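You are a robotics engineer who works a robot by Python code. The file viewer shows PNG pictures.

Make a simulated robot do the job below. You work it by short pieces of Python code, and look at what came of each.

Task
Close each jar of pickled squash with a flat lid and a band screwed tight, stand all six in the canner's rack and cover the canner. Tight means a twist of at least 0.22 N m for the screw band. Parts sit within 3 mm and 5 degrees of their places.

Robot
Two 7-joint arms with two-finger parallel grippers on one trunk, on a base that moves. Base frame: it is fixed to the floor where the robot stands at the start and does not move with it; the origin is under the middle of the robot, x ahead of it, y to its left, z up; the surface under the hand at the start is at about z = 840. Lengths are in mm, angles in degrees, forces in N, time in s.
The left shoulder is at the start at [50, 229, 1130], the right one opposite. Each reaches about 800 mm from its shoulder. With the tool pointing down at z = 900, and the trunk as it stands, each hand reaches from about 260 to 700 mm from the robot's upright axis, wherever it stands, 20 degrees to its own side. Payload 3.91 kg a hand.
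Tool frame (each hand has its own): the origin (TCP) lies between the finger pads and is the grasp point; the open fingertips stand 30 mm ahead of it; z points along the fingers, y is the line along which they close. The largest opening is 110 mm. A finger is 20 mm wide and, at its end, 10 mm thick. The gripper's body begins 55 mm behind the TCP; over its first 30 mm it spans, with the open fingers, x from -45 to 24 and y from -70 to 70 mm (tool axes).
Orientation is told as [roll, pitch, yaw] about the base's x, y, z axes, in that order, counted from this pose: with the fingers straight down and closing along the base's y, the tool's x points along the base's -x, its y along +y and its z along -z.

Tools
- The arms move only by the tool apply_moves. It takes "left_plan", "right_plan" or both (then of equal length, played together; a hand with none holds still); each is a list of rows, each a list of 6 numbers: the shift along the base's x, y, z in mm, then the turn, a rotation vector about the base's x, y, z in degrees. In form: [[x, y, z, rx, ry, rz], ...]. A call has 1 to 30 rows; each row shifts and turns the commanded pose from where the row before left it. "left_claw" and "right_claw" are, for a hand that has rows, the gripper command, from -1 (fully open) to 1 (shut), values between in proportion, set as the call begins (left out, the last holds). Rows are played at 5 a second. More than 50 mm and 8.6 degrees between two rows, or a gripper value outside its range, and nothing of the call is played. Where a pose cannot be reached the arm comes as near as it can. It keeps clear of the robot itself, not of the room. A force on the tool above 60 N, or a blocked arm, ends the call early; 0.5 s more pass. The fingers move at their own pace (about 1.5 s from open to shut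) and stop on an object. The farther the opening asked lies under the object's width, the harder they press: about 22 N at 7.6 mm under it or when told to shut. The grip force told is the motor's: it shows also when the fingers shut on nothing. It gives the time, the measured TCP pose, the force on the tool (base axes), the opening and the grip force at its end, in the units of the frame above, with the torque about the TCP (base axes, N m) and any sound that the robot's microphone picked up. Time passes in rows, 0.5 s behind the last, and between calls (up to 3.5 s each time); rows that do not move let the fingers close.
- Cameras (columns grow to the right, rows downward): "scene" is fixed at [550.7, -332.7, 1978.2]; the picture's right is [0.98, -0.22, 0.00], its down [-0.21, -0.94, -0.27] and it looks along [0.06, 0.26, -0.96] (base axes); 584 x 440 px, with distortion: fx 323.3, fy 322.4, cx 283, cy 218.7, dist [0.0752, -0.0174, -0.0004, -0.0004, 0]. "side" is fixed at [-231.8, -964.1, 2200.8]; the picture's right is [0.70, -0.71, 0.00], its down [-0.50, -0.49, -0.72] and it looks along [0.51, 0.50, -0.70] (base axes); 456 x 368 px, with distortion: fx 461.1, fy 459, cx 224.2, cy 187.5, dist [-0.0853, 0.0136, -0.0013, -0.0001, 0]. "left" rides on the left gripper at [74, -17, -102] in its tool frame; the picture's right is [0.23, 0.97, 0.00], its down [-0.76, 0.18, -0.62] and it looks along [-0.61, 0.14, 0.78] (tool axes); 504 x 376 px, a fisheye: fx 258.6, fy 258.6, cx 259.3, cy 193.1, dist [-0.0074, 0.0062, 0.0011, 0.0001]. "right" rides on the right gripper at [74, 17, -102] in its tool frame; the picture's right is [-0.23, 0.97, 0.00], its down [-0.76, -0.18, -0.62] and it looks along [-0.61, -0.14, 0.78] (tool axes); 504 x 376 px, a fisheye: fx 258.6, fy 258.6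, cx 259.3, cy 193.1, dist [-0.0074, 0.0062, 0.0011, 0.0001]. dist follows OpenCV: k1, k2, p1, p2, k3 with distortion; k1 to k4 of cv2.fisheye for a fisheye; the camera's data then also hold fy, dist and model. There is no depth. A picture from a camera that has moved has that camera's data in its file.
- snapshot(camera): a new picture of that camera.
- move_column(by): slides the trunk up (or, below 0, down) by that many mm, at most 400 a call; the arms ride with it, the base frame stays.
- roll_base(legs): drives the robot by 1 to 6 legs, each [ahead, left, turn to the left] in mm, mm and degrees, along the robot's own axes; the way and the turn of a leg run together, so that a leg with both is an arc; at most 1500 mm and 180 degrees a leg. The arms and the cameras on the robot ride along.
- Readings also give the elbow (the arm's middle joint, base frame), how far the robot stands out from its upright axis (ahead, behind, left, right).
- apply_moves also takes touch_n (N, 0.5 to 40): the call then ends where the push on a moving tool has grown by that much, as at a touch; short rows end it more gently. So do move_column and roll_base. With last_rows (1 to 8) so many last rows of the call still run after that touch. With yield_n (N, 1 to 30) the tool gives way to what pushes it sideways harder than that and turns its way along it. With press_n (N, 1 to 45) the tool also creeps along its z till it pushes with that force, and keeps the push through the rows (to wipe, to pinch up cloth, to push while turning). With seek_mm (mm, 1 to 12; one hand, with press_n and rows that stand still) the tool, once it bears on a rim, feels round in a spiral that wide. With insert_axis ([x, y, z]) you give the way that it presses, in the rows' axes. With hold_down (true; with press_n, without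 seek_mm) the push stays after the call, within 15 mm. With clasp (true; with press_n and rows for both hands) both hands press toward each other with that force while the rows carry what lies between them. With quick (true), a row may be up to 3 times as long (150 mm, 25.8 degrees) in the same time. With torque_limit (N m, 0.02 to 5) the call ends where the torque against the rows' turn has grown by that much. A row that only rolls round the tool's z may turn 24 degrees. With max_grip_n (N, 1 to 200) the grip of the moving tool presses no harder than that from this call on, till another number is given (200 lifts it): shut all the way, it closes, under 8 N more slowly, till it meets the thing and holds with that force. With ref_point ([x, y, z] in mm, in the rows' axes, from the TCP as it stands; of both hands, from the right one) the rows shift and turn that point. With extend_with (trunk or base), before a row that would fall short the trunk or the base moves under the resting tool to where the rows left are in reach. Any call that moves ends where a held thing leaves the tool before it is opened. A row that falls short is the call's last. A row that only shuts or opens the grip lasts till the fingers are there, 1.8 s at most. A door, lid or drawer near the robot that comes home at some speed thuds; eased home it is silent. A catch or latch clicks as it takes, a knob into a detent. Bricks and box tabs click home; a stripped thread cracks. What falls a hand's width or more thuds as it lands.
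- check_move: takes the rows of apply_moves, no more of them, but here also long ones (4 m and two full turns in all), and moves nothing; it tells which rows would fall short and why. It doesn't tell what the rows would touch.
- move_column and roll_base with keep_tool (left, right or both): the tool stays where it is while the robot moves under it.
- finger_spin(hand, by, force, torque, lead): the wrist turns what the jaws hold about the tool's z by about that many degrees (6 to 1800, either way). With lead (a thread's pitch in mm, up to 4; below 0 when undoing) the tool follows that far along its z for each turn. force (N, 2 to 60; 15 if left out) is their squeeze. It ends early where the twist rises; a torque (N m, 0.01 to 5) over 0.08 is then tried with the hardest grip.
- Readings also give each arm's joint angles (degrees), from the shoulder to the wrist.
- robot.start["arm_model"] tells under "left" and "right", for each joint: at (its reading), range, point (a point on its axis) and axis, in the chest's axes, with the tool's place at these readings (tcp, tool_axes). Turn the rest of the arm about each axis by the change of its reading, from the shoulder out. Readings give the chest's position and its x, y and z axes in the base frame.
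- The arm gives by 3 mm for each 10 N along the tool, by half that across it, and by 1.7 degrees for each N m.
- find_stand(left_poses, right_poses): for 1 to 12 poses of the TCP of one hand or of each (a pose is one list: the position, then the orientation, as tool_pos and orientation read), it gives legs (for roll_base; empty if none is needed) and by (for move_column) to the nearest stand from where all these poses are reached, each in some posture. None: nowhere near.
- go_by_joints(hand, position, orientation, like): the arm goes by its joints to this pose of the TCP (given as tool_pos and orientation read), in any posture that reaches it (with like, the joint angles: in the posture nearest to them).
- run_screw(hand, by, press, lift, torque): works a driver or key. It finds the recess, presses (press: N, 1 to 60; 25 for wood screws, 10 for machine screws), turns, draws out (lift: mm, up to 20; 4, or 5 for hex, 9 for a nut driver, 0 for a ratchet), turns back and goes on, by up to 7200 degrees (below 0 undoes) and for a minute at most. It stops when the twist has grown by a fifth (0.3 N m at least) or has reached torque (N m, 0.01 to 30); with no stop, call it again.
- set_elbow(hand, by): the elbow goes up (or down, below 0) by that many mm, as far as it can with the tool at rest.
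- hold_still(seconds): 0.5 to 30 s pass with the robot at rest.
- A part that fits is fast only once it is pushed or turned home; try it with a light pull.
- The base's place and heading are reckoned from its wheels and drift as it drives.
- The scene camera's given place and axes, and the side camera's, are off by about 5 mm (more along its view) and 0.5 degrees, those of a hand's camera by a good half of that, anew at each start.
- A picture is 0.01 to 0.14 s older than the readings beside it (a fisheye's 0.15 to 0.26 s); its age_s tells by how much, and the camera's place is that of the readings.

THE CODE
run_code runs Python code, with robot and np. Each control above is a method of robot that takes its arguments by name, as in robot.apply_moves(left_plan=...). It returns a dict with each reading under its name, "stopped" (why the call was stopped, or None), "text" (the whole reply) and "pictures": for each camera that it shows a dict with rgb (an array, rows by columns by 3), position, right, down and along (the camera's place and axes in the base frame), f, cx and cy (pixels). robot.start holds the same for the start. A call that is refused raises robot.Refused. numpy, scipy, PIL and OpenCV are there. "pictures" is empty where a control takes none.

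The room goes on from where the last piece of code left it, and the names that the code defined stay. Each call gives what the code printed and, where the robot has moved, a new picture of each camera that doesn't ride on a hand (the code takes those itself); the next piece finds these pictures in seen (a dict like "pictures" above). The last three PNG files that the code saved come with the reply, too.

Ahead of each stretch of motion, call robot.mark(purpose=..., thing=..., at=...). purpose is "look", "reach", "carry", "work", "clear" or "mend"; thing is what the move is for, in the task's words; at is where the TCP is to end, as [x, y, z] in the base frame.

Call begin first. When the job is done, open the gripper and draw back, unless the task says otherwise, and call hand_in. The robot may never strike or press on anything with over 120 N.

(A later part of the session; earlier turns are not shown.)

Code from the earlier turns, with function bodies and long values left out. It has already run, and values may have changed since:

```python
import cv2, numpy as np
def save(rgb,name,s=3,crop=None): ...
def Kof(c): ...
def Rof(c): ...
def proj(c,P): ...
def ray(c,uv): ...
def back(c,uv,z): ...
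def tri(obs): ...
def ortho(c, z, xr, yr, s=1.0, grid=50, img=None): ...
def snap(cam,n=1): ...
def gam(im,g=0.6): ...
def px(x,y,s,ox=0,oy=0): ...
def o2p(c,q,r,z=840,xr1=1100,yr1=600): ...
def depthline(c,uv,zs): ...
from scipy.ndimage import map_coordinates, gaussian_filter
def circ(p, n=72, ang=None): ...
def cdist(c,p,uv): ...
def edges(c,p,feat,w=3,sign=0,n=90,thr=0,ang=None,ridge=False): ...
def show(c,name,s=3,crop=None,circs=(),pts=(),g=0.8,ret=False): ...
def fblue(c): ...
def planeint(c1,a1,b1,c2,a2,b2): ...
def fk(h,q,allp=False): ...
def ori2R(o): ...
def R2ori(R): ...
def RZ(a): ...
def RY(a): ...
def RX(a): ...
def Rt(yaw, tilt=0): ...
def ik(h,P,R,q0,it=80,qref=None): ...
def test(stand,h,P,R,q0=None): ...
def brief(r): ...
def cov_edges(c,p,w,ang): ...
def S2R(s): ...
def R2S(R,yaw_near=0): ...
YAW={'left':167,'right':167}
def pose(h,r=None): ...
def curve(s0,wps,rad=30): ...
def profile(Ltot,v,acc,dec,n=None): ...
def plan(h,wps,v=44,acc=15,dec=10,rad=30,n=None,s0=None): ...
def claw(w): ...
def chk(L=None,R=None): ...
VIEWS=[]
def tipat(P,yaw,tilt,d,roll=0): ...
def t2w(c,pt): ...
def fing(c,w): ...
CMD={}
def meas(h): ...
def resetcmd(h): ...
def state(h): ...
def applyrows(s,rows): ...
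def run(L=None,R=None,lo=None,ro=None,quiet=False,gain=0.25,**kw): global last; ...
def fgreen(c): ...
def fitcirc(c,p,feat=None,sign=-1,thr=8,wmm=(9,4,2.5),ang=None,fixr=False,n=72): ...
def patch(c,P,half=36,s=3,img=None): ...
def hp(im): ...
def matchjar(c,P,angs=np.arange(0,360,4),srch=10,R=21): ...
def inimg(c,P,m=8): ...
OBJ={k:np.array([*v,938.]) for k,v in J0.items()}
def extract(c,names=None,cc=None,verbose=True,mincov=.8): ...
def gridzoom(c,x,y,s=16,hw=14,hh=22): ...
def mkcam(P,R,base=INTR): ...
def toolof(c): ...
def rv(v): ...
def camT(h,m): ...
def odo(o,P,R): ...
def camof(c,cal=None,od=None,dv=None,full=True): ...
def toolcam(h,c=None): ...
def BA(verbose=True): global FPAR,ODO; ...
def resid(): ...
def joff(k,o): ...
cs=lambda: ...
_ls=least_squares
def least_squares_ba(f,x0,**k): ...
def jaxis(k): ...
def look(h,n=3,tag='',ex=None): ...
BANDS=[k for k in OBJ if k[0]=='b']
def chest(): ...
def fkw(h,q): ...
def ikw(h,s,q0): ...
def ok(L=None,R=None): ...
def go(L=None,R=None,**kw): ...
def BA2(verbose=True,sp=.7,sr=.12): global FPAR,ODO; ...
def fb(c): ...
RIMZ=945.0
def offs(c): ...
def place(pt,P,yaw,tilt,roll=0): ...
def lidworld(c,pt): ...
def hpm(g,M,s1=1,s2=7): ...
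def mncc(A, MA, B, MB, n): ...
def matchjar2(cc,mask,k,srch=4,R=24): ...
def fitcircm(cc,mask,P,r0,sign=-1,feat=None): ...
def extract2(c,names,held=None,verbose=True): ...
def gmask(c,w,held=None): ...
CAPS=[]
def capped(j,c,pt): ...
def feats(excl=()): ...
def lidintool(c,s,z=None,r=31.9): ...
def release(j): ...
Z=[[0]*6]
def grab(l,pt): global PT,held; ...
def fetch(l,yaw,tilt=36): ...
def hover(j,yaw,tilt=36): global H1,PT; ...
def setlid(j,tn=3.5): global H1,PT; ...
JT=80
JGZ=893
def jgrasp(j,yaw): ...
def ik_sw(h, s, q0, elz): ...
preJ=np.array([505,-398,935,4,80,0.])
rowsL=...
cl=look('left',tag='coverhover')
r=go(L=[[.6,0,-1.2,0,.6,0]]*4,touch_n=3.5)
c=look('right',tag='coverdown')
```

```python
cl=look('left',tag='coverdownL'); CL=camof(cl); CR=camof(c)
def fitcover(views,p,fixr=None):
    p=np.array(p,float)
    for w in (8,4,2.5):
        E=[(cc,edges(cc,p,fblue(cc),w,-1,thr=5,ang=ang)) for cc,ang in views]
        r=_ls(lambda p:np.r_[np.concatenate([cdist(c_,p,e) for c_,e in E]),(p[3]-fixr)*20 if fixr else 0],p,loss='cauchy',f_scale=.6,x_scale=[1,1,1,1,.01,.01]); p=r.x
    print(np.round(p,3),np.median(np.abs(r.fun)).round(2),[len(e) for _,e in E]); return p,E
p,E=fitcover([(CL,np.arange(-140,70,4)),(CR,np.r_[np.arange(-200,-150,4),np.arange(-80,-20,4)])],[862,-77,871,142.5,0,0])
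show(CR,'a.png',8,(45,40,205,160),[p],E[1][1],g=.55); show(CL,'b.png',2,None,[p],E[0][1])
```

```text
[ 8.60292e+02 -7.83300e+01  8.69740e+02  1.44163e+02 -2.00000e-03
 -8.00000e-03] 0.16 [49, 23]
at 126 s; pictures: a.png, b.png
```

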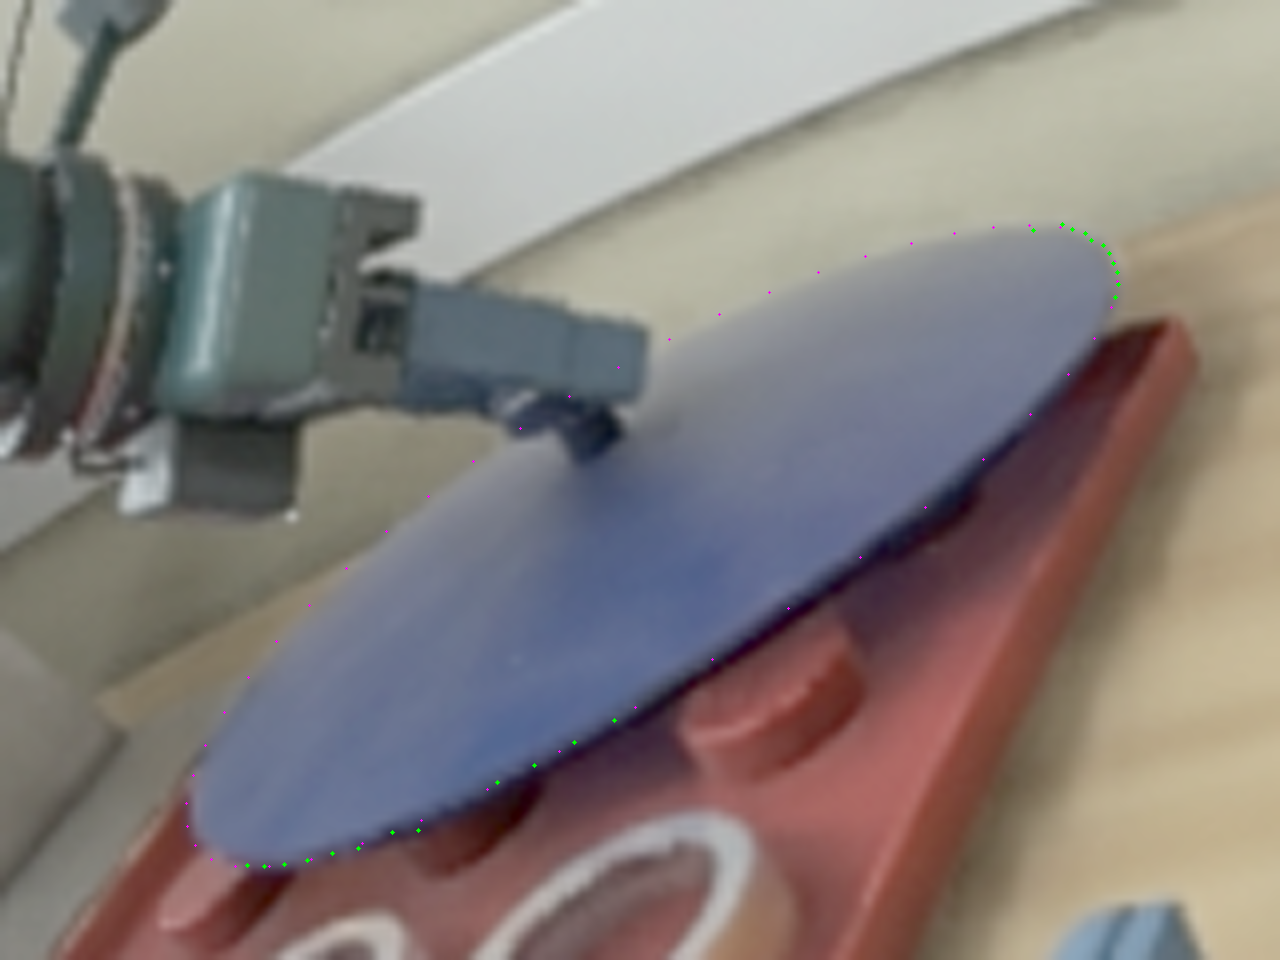

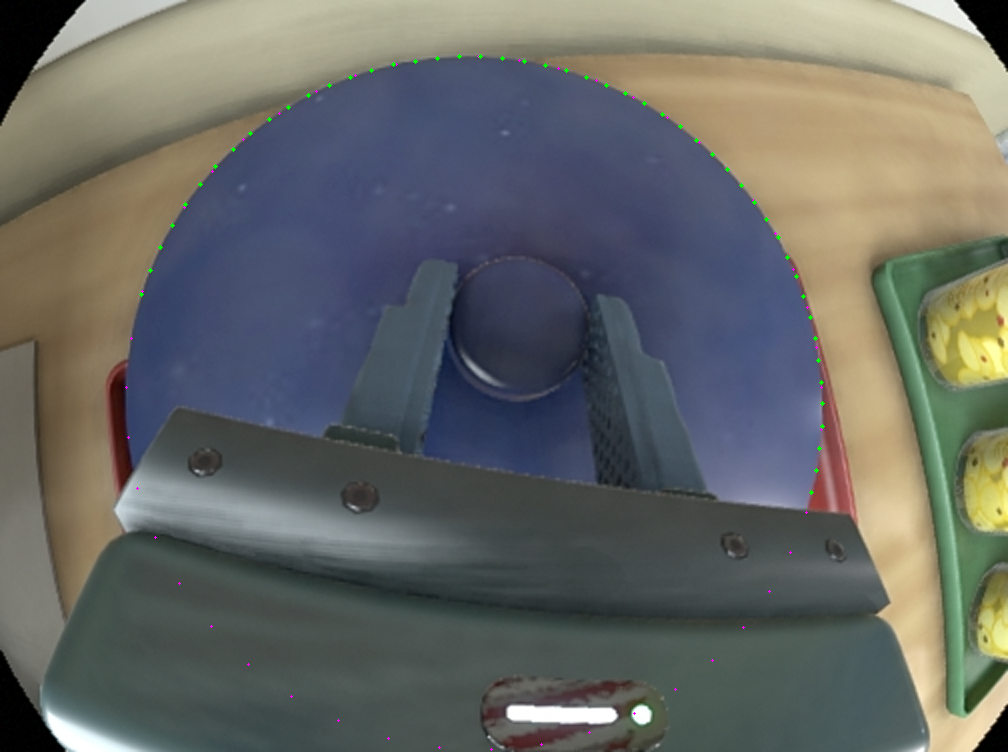

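```python
resetcmd('left'); CMD['left'][:2]=(CMD['left'][:2]+[848.3,-72])/2
robot.mark(purpose='clear',thing="canner's cover",at=[815,-60,960])
go(L=Z,lo=82)
cl=look('left',tag='coverfree'); p,E=fitcover([(camof(cl),np.arange(-140,70,4)),(camof(look('right')),np.r_[np.arange(-200,-150,4),np.arange(-80,-20,4)])],p); cover2=p
BZ=878.5
def bgrasp(b,yaw): return np.r_[OBJ[b][:2],BZ,yaw,0,0]
s=state('left'); gB=bgrasp('b12',360+45)
rowsL,SL=plan('left',[s+[-30,10,48,0,-3,0],[690,-150,965,385,10,0],gB+[0,0,28,0,0,0]],v=40,acc=12,dec=8,rad=[40,90])
g=jgrasp('j00',4); u_=np.array([np.cos(np.radians(4)),np.sin(np.radians(4)),0,0,0,0])
rowsR,SR=plan('right',[g-62*u_+[0,0,3,0,0,0],g],v=16,acc=6,dec=4,rad=30)
print(len(rowsL),len(rowsR))
robot.mark(purpose='reach',thing="jar of pickled squash",at=g[:3].tolist())
go(L=rowsL+Z,R=rowsR+Z,ro=86)
c=look('right',tag='atj00'); extract2(c,feats()); cl=look('left',tag='preb12'); extract2(cl,feats()); BA2()
show(camof(c),'a.png',2.5,circs=[[*jaxis(k),z,r_] for k in('j00',) for z,r_ in((RIMZ,30.9),(846,34),(915,34))]); show(camof(cl),'b.png',2.5,circs=[[*OBJ[k],34.6] for k in BANDS])
```

```text
t=127.0 left s=[848.0, -72.6, 920.9, 338.4, 48.3, -0.3] dev=[-0.4, -0.2, -0.8, 0.2, -0.4, -0.3] F=[0.2, -0.1, -0.1] T=[0.0, 0.01, -0.03] open=82.0 g=0.0 q=[87.8, 19.1, -113.3, 56.8, -116.5, 28.5, 51.2] el=[507.3, 164.8, 1151.2]
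  >> None ["left joints allow a turn about the tool's z of: [240.0, -160.0]"]
[ 8.60312e+02 -7.83920e+01  8.69096e+02  1.43997e+02 -7.00000e-03
 -9.00000e-03] 0.14 [49, 26]
16 10
t=130.7 left s=[666.6, -170.8, 906.7, 405.0, -0.3, -0.3] dev=[0.3, -0.3, 0.2, -0.0, -0.3, -0.3] F=[-0.5, 0.3, 0.0] T=[-0.03, 0.0, -0.02] open=82.0 g=0.0 q=[87.6, 2.4, -102.8, 53.4, -84.0, 77.9, 105.2] el=[502.1, 77.2, 1154.2]
t=130.7 right s=[614.4, -391.1, 894.3, 4.0, 80.1, -0.3] dev=[-0.9, -1.4, -0.8, 0.0, 0.1, -0.3] F=[1.2, 0.0, 0.4] T=[0.0, -0.01, -0.01] open=86.7 g=0.2 q=[25.7, 51.3, -55.7, 105.4, -37.5, -31.8, -86.8] el=[179.0, -565.3, 991.6]
  >> None ["left joints allow a turn about the tool's z of: [270.0, -70.0]", "right joints allow a turn about the tool's z of: [250.0, -130.0]"]
atj00 {'b02': ([0.48, -0.24], 68), 'b11': ([0.63, -0.27], 43), 'b12': ([0.21, -0.47], 57), 'c00': ([-0.21, -1.83], 35)}
preb12 {'b01': ([1.48, 1.58], 72), 'b11': ([1.78, 1.52], 41), 'b12': ([1.29, 1.32], 71)}
chi 0.55 fp [ 0.64 -0.39] {'left': [-0.74, -0.77, -0.19, -0.08, -0.0, 0.14], 'right': [-1.75, 0.06, 0.61, -0.1, 0.14, -0.05]}
{'b00': [582.8, 18.0, 859.8], 'b01': [582.6, -76.1, 859.8], 'b02': [582.4, -170.0, 859.8], 'b10': [667.9, 17.7, 859.8], 'b11': [667.4, -76.3, 859.8], 'b12': [667.3, -170.2, 859.8], 'c00': [626.5, -388.2, 945.6], 'c01': [635.2, -492.7, 945.6], 'c10': [727.4, -381.7, 945.6], 'c11': [734.2, -486.6, 945.6], 'c20': [826.9, -374.6, 945.6], 'c21': [834.8, -479.4, 945.6], 'j00': [629.6, -388.0, 928.2], 'j01': [633.3, -493.4, 928.2], 'j10': [729.3, -382.7, 928.2], 'j11': [733.8, -485.1, 928.2], 'j20': [827.8, -376.6, 928.2], 'j21': [835.3, -477.8, 928.2], 'l00': [752.7, 17.4, 862.1], 'l01': [752.9, -76.3, 862.1], 'l02': [752.3, -170.6, 862.1], 'l10': [837.7, 16.9, 862.1], 'l11': [852.1, -75.3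, 862.1], 'l12': [839.8, -169.7, 862.1]}
last dv [-0.47 -1.19  0.05 -0.02  0.01  0.06]
at 131 s; pictures: scene, side, a.png, b.png
```

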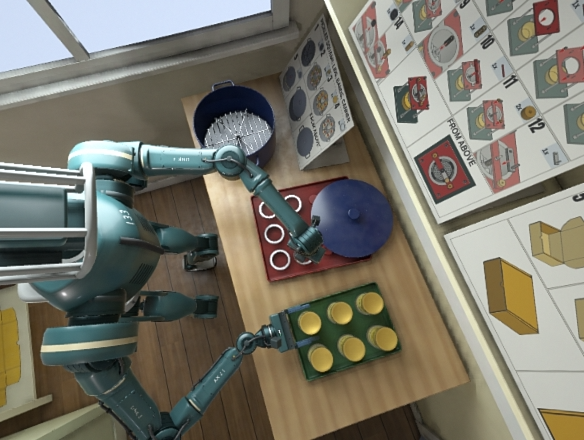

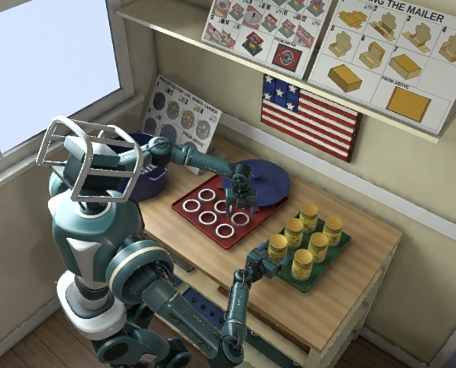

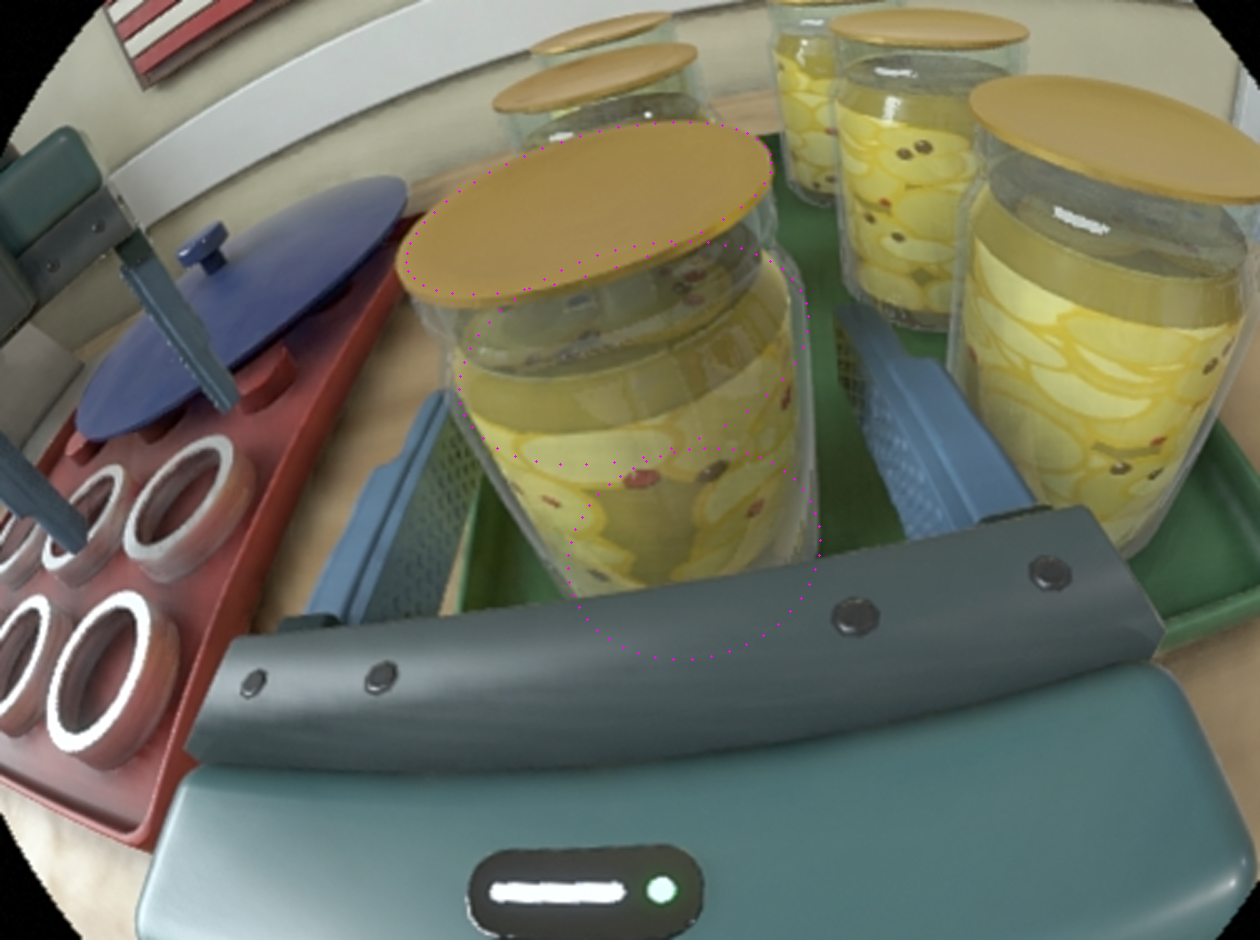

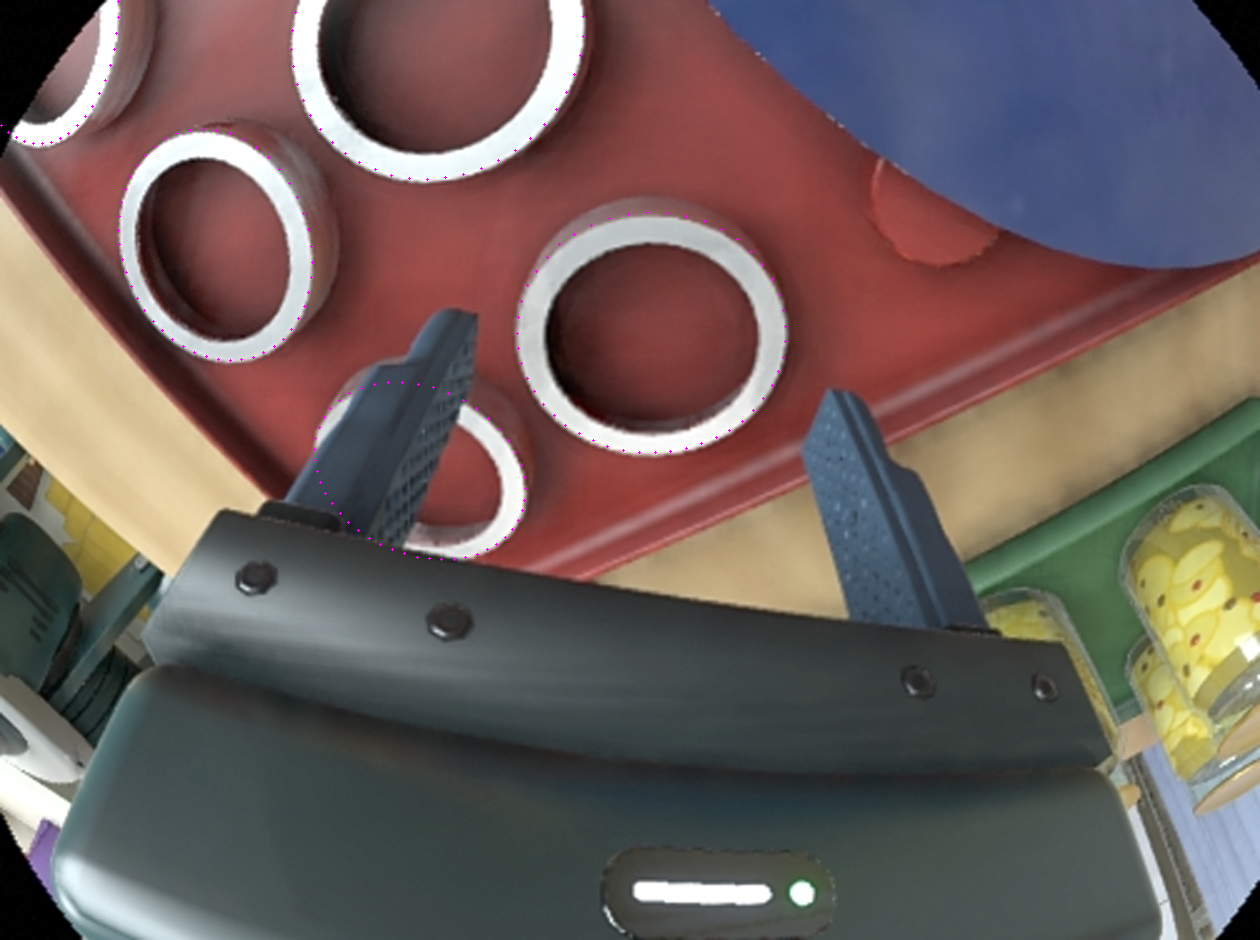

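```python
c['obs'].pop('c00'); BA2()
def intool(c,Pw): P,R=camof(c)['tool']; return (np.asarray(Pw)-P)@R
def bandintool(c,s,guess,r=34.75):
    cc=toolcam(c['hand'],c); R=S2R(np.r_[0,0,0,0,s[4],s[5]]); cw=mkcam(R@cc['position'],Rof(cc)@R.T); cw['rgb']=c['rgb']
    p=np.r_[R@np.array(guess,float),r]; mask=gmask(c,c['open'])
    for w in (5,3,2):
        e=edges(cw,p,fgreen(cw),w,-1,n=90,thr=8); e=e[mask[np.round(e[:,1]).astype(int),np.round(e[:,0]).astype(int)]>0]
        q=_ls(lambda x:cdist(cw,[*x,r],e),p[:3],loss='cauchy',f_scale=.3); p[:3]=q.x
    inl=np.abs(q.fun)<.6
    return p,R.T@p[:3],inl.sum(),q.fun[inl].std(),cw,e[inl]
pj=intool(c,[*jaxis('j00'),JGZ]); pb=intool(cl,OBJ['b12']); print(pj.round(2),pb.round(2),bandintool(cl,state('left'),pb)[1:4])
dR=S2R(state('right'))@np.array([0,pj[1],0]); dL=S2R(state('left'))@np.array([pb[0],pb[1],pb[2]-17.6])
robot.mark(purpose='reach',thing="screw band",at=(state('left')[:3]+dL).tolist())
rowsL,_=plan('left',[state('left')+np.r_[dL,0,0,0]],v=12,acc=7,dec=4)
go(L=rowsL+Z,R=[[*dR,0,0,0]])
cl=look('left',tag='atb12'); p,pt,n,sd_,cw,e=bandintool(cl,state('left'),[0,0,17.6]); print(pt.round(2),n,sd_)
assert np.abs(pt-[0,0,17.6]).max()<2.5
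go(L=Z,R=Z,lo=0,ro=0,max_grip_n=200)
cl=look('left',tag='b12held'); p,PB,n,sd_,cw,e=bandintool(cl,state('left'),[0,0,17.6]); print(PB.round(2),n,sd_)
c=look('right',tag='j00held')
show(cw,'b.png',2.5,circs=[p],pts=e); show(c,'a.png',2.5)
```

```text
chi 0.46 fp [ 0.74 -0.39] {'left': [-0.58, -0.83, -0.48, -0.08, -0.01, 0.14], 'right': [-1.63, 0.16, 0.31, -0.11, 0.13, -0.06]}
{'b00': [582.7, 18.1, 860.2], 'b01': [582.4, -76.0, 860.2], 'b02': [582.3, -169.9, 860.2], 'b10': [667.7, 17.9, 860.2], 'b11': [667.3, -76.1, 860.2], 'b12': [667.2, -170.1, 860.2], 'c00': [626.7, -387.3, 945.9], 'c01': [635.3, -492.4, 945.9], 'c10': [727.4, -381.4, 945.9], 'c11': [734.2, -486.3, 945.9], 'c20': [826.9, -374.3, 945.9], 'c21': [834.8, -479.1, 945.9], 'j00': [629.5, -387.8, 928.5], 'j01': [633.3, -493.1, 928.5], 'j10': [729.2, -382.5, 928.5], 'j11': [733.8, -484.8, 928.5], 'j20': [827.7, -376.3, 928.5], 'j21': [835.3, -477.5, 928.5], 'l00': [752.5, 17.5, 862.5], 'l01': [752.8, -76.1, 862.5], 'l02': [752.2, -170.4, 862.5], 'l10': [837.5, 17.1, 862.5], 'l11': [851.9, -75.1, 862.5], 'l12': [839.7, -169.5, 862.5]}
last dv [-0.36 -0.67 -0.16 -0.01 -0.01  0.07]
[ 0.71 -0.77 13.34] [ 1.94 -0.13 46.02] (array([ 1.2972722 , -0.06785318, 47.20389467]), np.int64(88), np.float64(0.18509033793204252))
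t=132.0 left s=[667.0, -169.8, 876.3, 405.0, -0.2, -0.3] dev=[-0.5, -0.8, -1.8, -0.0, -0.2, -0.3] F=[0.3, -0.2, 0.0] T=[-0.01, -0.03, 0.0] open=82.0 g=0.1 q=[84.6, 1.4, -103.8, 50.7, -85.1, 75.5, 103.9] el=[497.1, 73.3, 1137.1]
t=132.0 right s=[614.2, -388.8, 894.1, 4.0, 80.1, -0.3] dev=[-1.1, 0.1, -1.0, 0.0, 0.1, -0.3] F=[0.5, 0.6, -0.5] T=[0.02, 0.02, 0.05] open=86.7 g=0.0 q=[25.8, 51.2, -55.7, 105.4, -37.4, -31.9, -86.9] el=[182.8, -560.5, 989.9]
  >> None ["left joints allow a turn about the tool's z of: [270.0, -70.0]", "right joints allow a turn about the tool's z of: [250.0, -130.0]"]
[-1.05 -0.26 17.73] 85 0.11799219399594357
t=133.1 left s=[667.2, -169.6, 876.4, 405.5, -0.2, -0.3] dev=[-0.3, -0.6, -1.7, 0.5, -0.2, -0.3] F=[-0.3, -0.1, 0.5] T=[0.01, -0.05, -0.03] open=69.1 g=21.9 q=[84.6, 1.4, -103.8, 50.7, -85.2, 75.5, 104.4] el=[497.1, 73.3, 1137.1]
t=133.1 right s=[614.2, -388.8, 894.1, 3.9, 80.1, -0.2] dev=[-1.1, 0.1, -1.0, -0.1, 0.1, -0.2] F=[0.6, 0.4, 0.3] T=[-0.03, -0.02, -0.01] open=68.6 g=22.0 q=[25.8, 51.2, -55.7, 105.4, -37.4, -31.9, -86.9] el=[182.8, -560.5, 989.9]
  >> None ["left joints allow a turn about the tool's z of: [270.0, -70.0]", "right joints allow a turn about the tool's z of: [250.0, -130.0]"]
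[-0.84 -0.   17.67] 67 0.11028457219731366
at 133 s; pictures: scene, side, b.png, a.png
```

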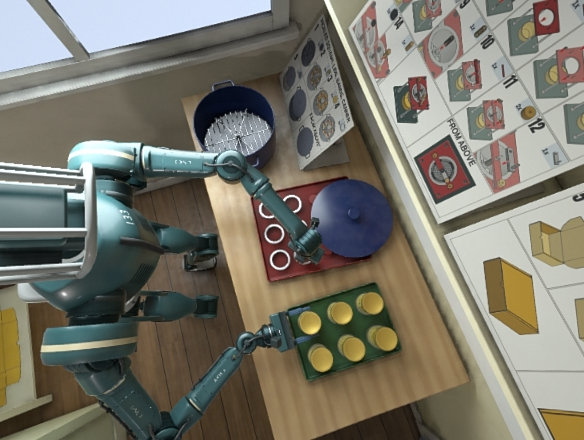

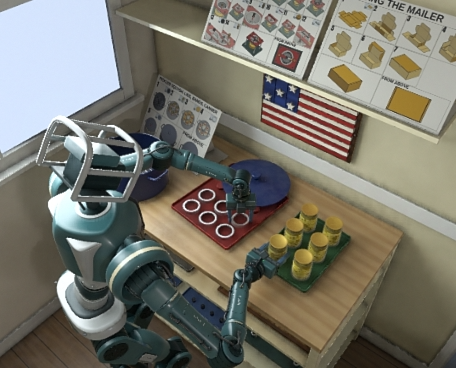

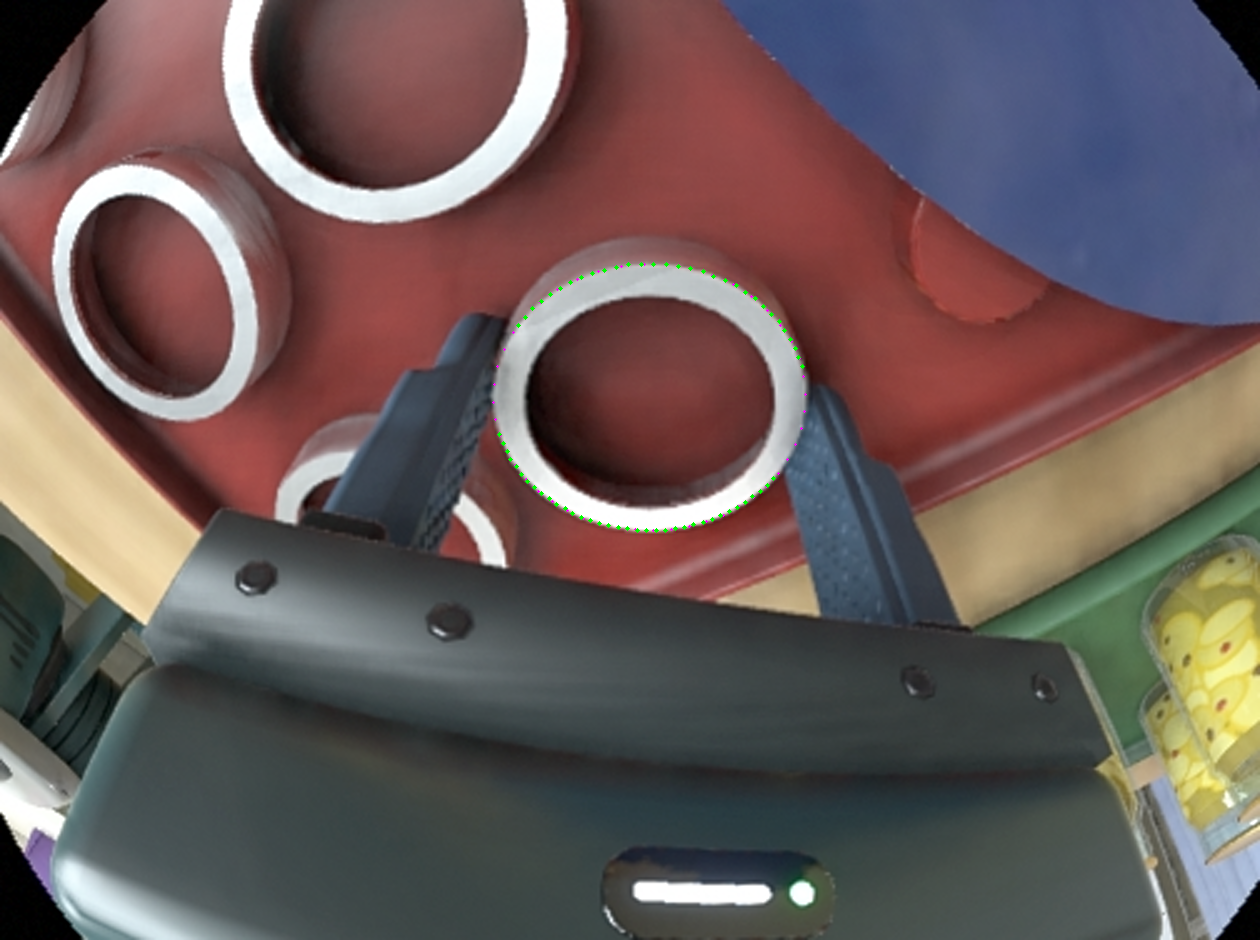

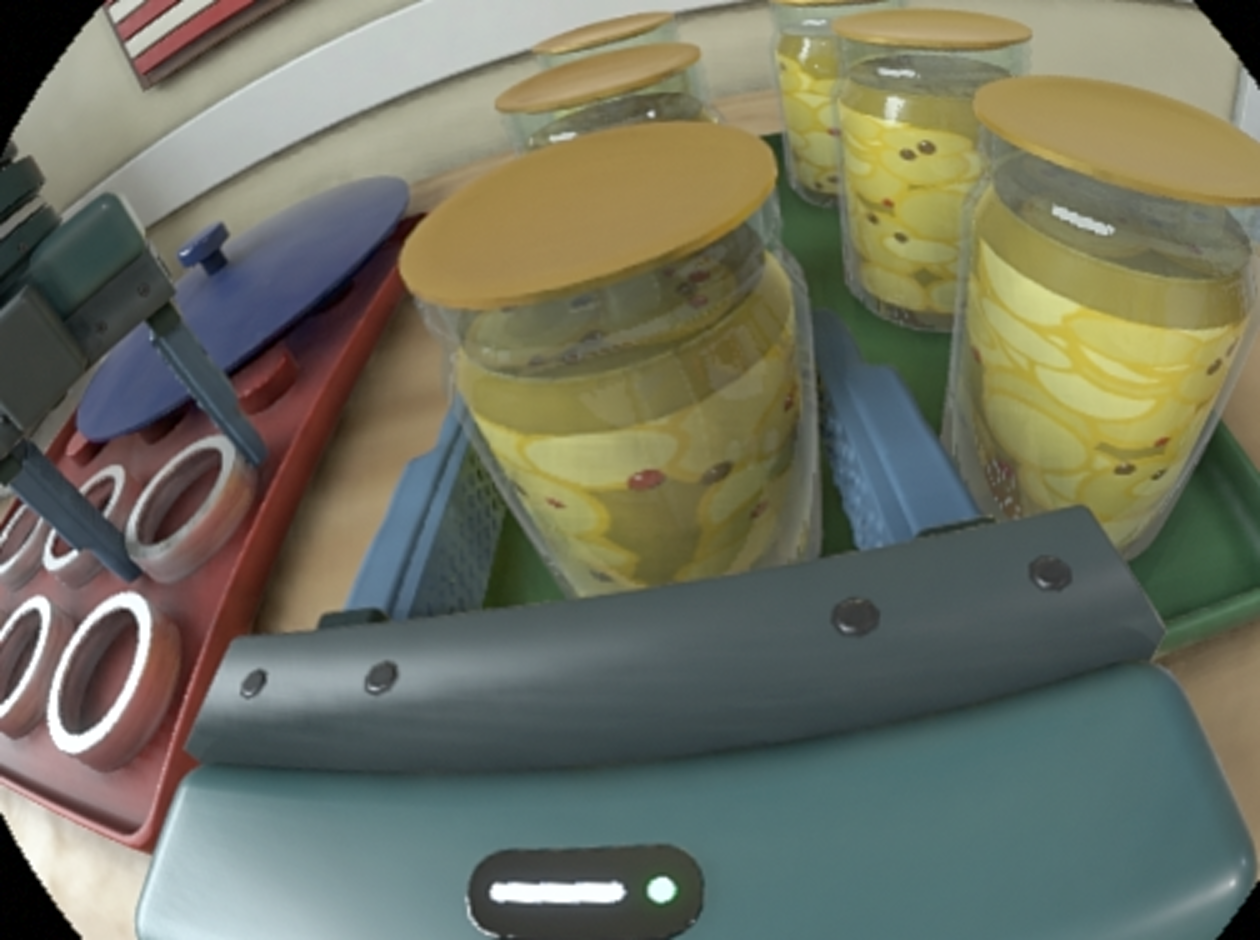

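```python
BANDS.remove('b12'); CAPS.remove('c00')
PJ=np.array([.7,0,13.3]); W=np.array([485,-215.]); WY=28
s=state('right'); wk=place(PJ,[*W,JGZ],WY,JT); wk[2]=s[2]
rowsR,SR=plan('right',[s+[-3,0,24,0,0,0],wk+[8,-15,24,-2,0,0],wk+[0,0,2,0,0,0]],v=24,acc=5,dec=4,rad=[14,16]); 
sL=state('left'); rowsL,SL=plan('left',[sL+[0,0,60,0,0,0],[590,-160,1020,412,0,0],[505,-200,1025,420,0,0]],v=24,acc=7,dec=5,rad=[30,50])
print(len(rowsL),len(rowsR))
robot.mark(purpose='carry',thing="jar of pickled squash",at=wk[:3].tolist())
go(L=rowsL,R=rowsR)
r=go(R=[[0,0,-1.2,0,0,0]]*7,touch_n=3)
c=look('right',tag='work1'); cl=look('left',tag='workL1')
show(c,'a.png',2.5); show(cl,'b.png',2.5)
```

```text
14 15
t=136.7 left s=[505.1, -199.5, 1024.5, 420.4, -0.2, -0.2] dev=[0.1, 0.5, -0.5, 0.4, -0.2, -0.2] F=[-1.3, 0.3, -0.1] T=[0.03, -0.02, 0.0] open=69.0 g=22.2 q=[104.0, 6.7, -97.7, 91.3, -76.4, 83.6, 153.0] el=[498.4, 100.0, 1241.7]
t=136.7 right s=[472.8, -221.5, 895.4, 28.1, 80.1, -0.5] dev=[-0.5, -0.3, -1.7, 0.1, 0.1, -0.5] F=[0.3, -0.6, -3.8] T=[-0.04, 0.05, -0.02] open=68.6 g=21.7 q=[15.8, 52.1, -66.2, 127.9, -46.3, -31.6, -95.5] el=[146.0, -558.6, 976.1]
  >> None ["left joints allow a turn about the tool's z of: [320.0, -20.0]", "right joints allow a turn about the tool's z of: [300.0, -120.0]"]
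t=138.8 right s=[473.7, -222.1, 890.5, 28.1, 80.1, -0.4] dev=[0.4, -0.9, 1.8, 0.1, 0.1, -0.4] F=[0.7, -0.3, -3.2] T=[0.04, 0.02, 0.0] open=68.6 g=22.3 q=[15.0, 51.6, -65.8, 126.9, -47.9, -30.9, -94.4] el=[145.2, -554.2, 974.9]
  >> stopped in row 7 (right hand): the force on the tool changed by as much as was asked; the commanded pose now lies on the row's line, as far along as the tool got ["right joints allow a turn about the tool's z of: [300.0, -120.0]", "stopped in row 7 (right hand): the force on the tool changed by as much as was asked; the commanded pose now lies on the row's line, as far along as the tool got"]
at 139 s; pictures: scene, side, a.png, b.png
```

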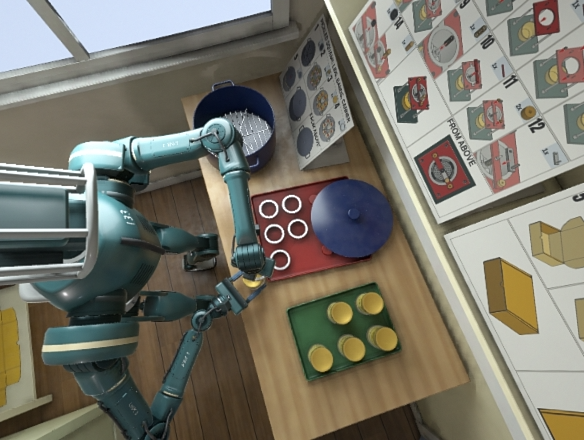

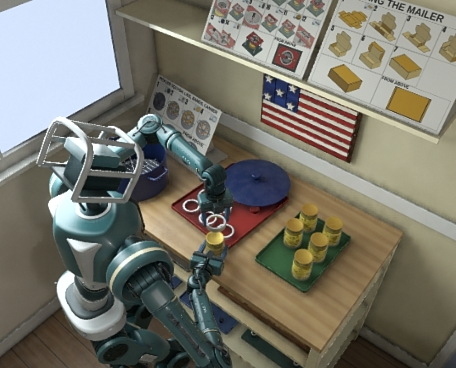

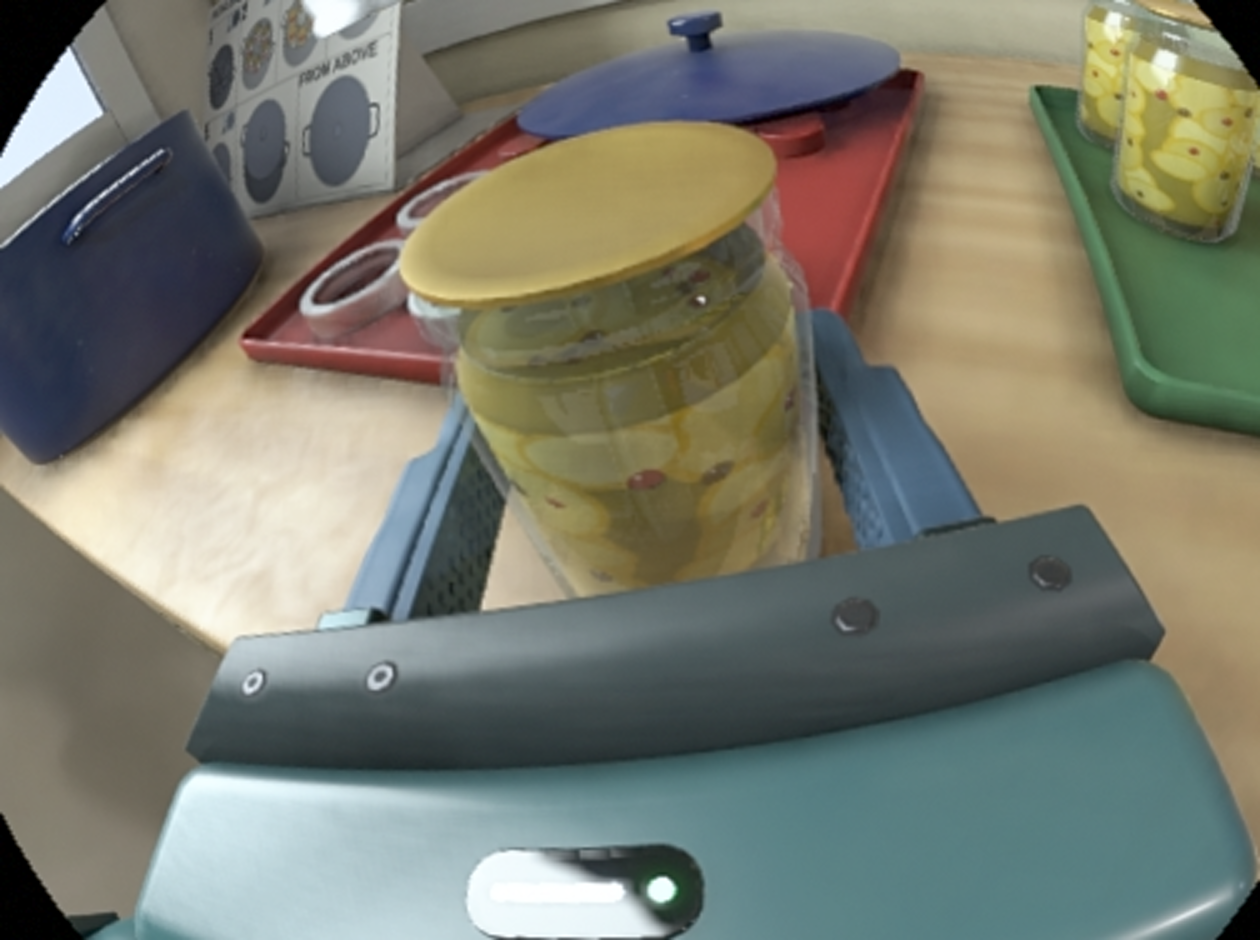

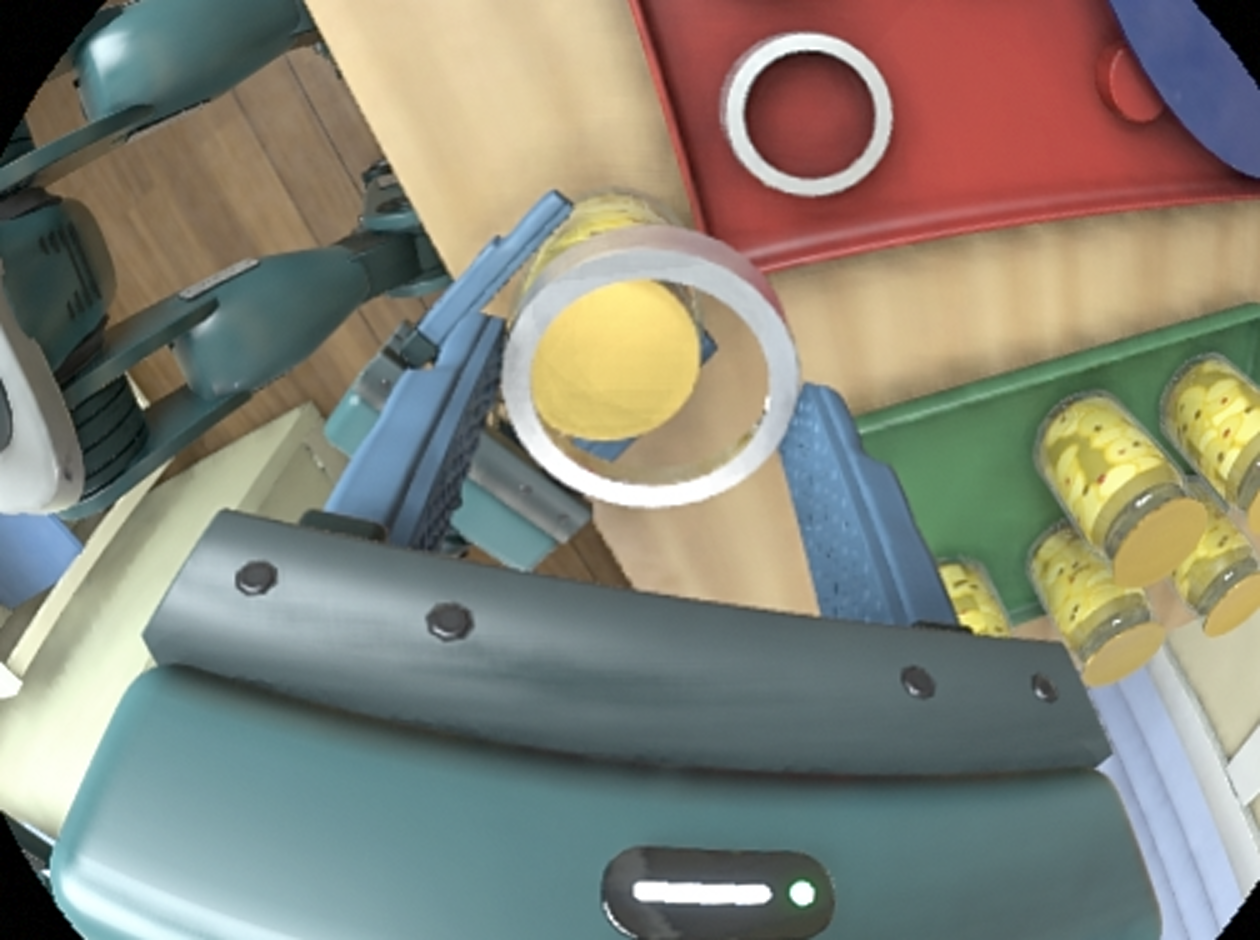

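```python
def band5(c,guess,r=34.75,ri=27.3):
    # band's top face in level axes about the TCP, with tilt; outer and inner edges
    cc=toolcam(c['hand'],c); R=Rt(0,0); cw=mkcam(R@cc['position'],Rof(cc)@R.T); cw['rgb']=c['rgb']
    fe=gaussian_filter(c['rgb'][...,2].astype(float),.4)
    p=np.r_[R@np.array(guess,float),0,0]; mask=gmask(c,c['open']-1)
    for w in (6,3,2):
        e=edges(cw,[*p[:3],r,*p[3:]],fe,w,-1,n=90,thr=8); e=e[mask[np.round(e[:,1]).astype(int),np.round(e[:,0]).astype(int)]>0]
        ei=edges(cw,[*p[:3],ri,*p[3:]],fe,w,1,n=90,thr=8)
        q=_ls(lambda x:np.r_[cdist(cw,[*x[:3],r,*x[3:5]],e),cdist(cw,[*x[:3],x[5],*x[3:5]],ei)],np.r_[p,ri],loss='cauchy',f_scale=.25,x_scale=[1,1,1,.02,.02,1]); p=q.x[:5]; ri=q.x[5]
    inl=np.abs(q.fun)<.5
    print('band in tool',(R.T@p[:3]).round(2),'tilt deg',np.degrees(p[3:]).round(1),'ri',round(ri,2),inl.sum(),q.fun[inl].std().round(2))
    return R.T@p[:3],p,cw,np.vstack([e,ei])
for v in VIEWS:
    if v['tag'] in('atb12','b12held'): band5(v,[0,0,17.6])
PB,p,cw,e=band5(cl,[0,0,23])
show(cw,'a.png',8,(180,70,340,220),[[*p[:3],34.75,*p[3:]]],e)
```

```text
band in tool [-0.92 -0.24 17.63] tilt deg [-0.1 -0.3] ri 27.88 175 0.14
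band in tool [-0.78  0.02 17.68] tilt deg [ 0.  -0.2] ri 27.88 156 0.14
band in tool [-0.78 -0.11 26.86] tilt deg [-0.1  1.1] ri 27.95 151 0.17
at 139 s; pictures: a.png
```

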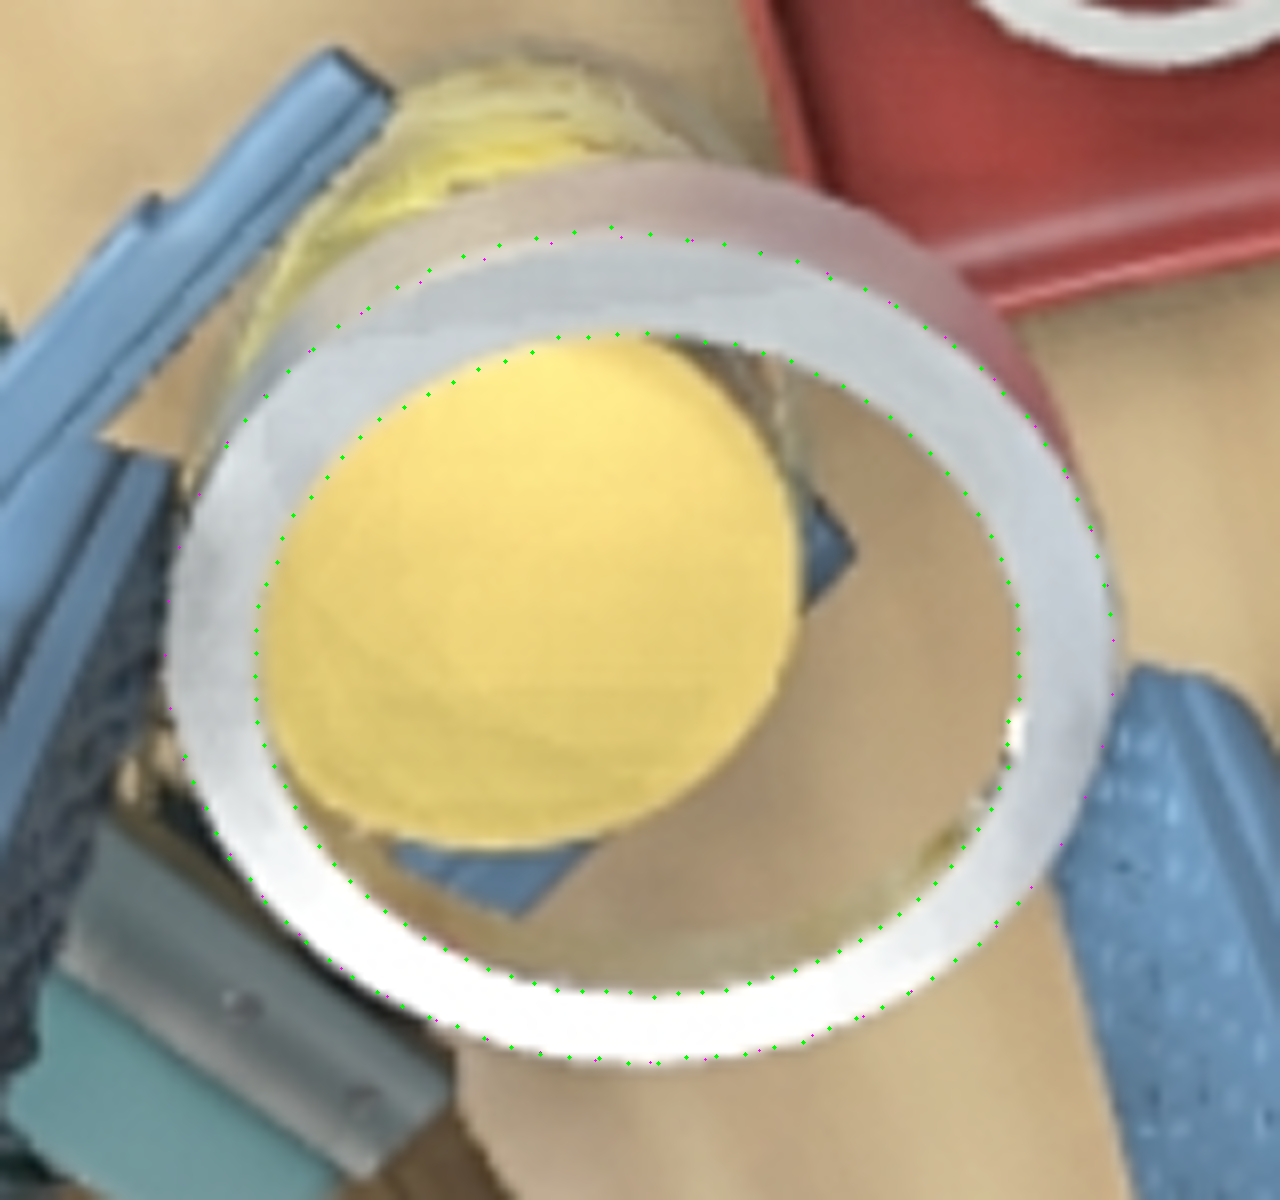

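```python
extract2(cl,['b02']); BA2(False); CL=camof(cl); CR=camof(c); print(offs(cl))
def fyel(c): im=c['rgb'].astype(float); return gaussian_filter((im[...,0]+im[...,1])/2-im[...,2],.5)
p=np.array([485,-215,942.3,31.8])
for w in (6,3,2):
    eL=edges(CL,p,fyel(CL),w,-1,thr=6,ang=np.arange(-150,30,4))
    r=_ls(lambda x:cdist(CL,[x[0],x[1],p[2],31.8],eL),p[:2],loss='cauchy',f_scale=.3); p[:2]=r.x
print('left cam',p,(np.abs(r.fun)<.4).sum(),len(eL))
pL=p.copy()
P,R=CR['tool']; print('jar by right hand',(P+R@PJ).round(2))
show(CL,'a.png',8,(180,70,340,220),[pL],eL)
show(CR,'b.png',7,(140,30,340,160),[pL,[*pL[:2],pL[2]+1.2,31.8]])
```

```text
workL1 {'b02': ([-0.98, 0.71], 71)}
(array([ 0.31880617,  0.01838807, -0.70814519]), array([-0.21053088, -0.10330133,  0.2457826 ]))
left cam [ 484.39704267 -215.56657392  942.3          31.8       ] 43 45
jar by right hand [ 485.36 -216.36  889.02]
at 139 s; pictures: a.png, b.png
```

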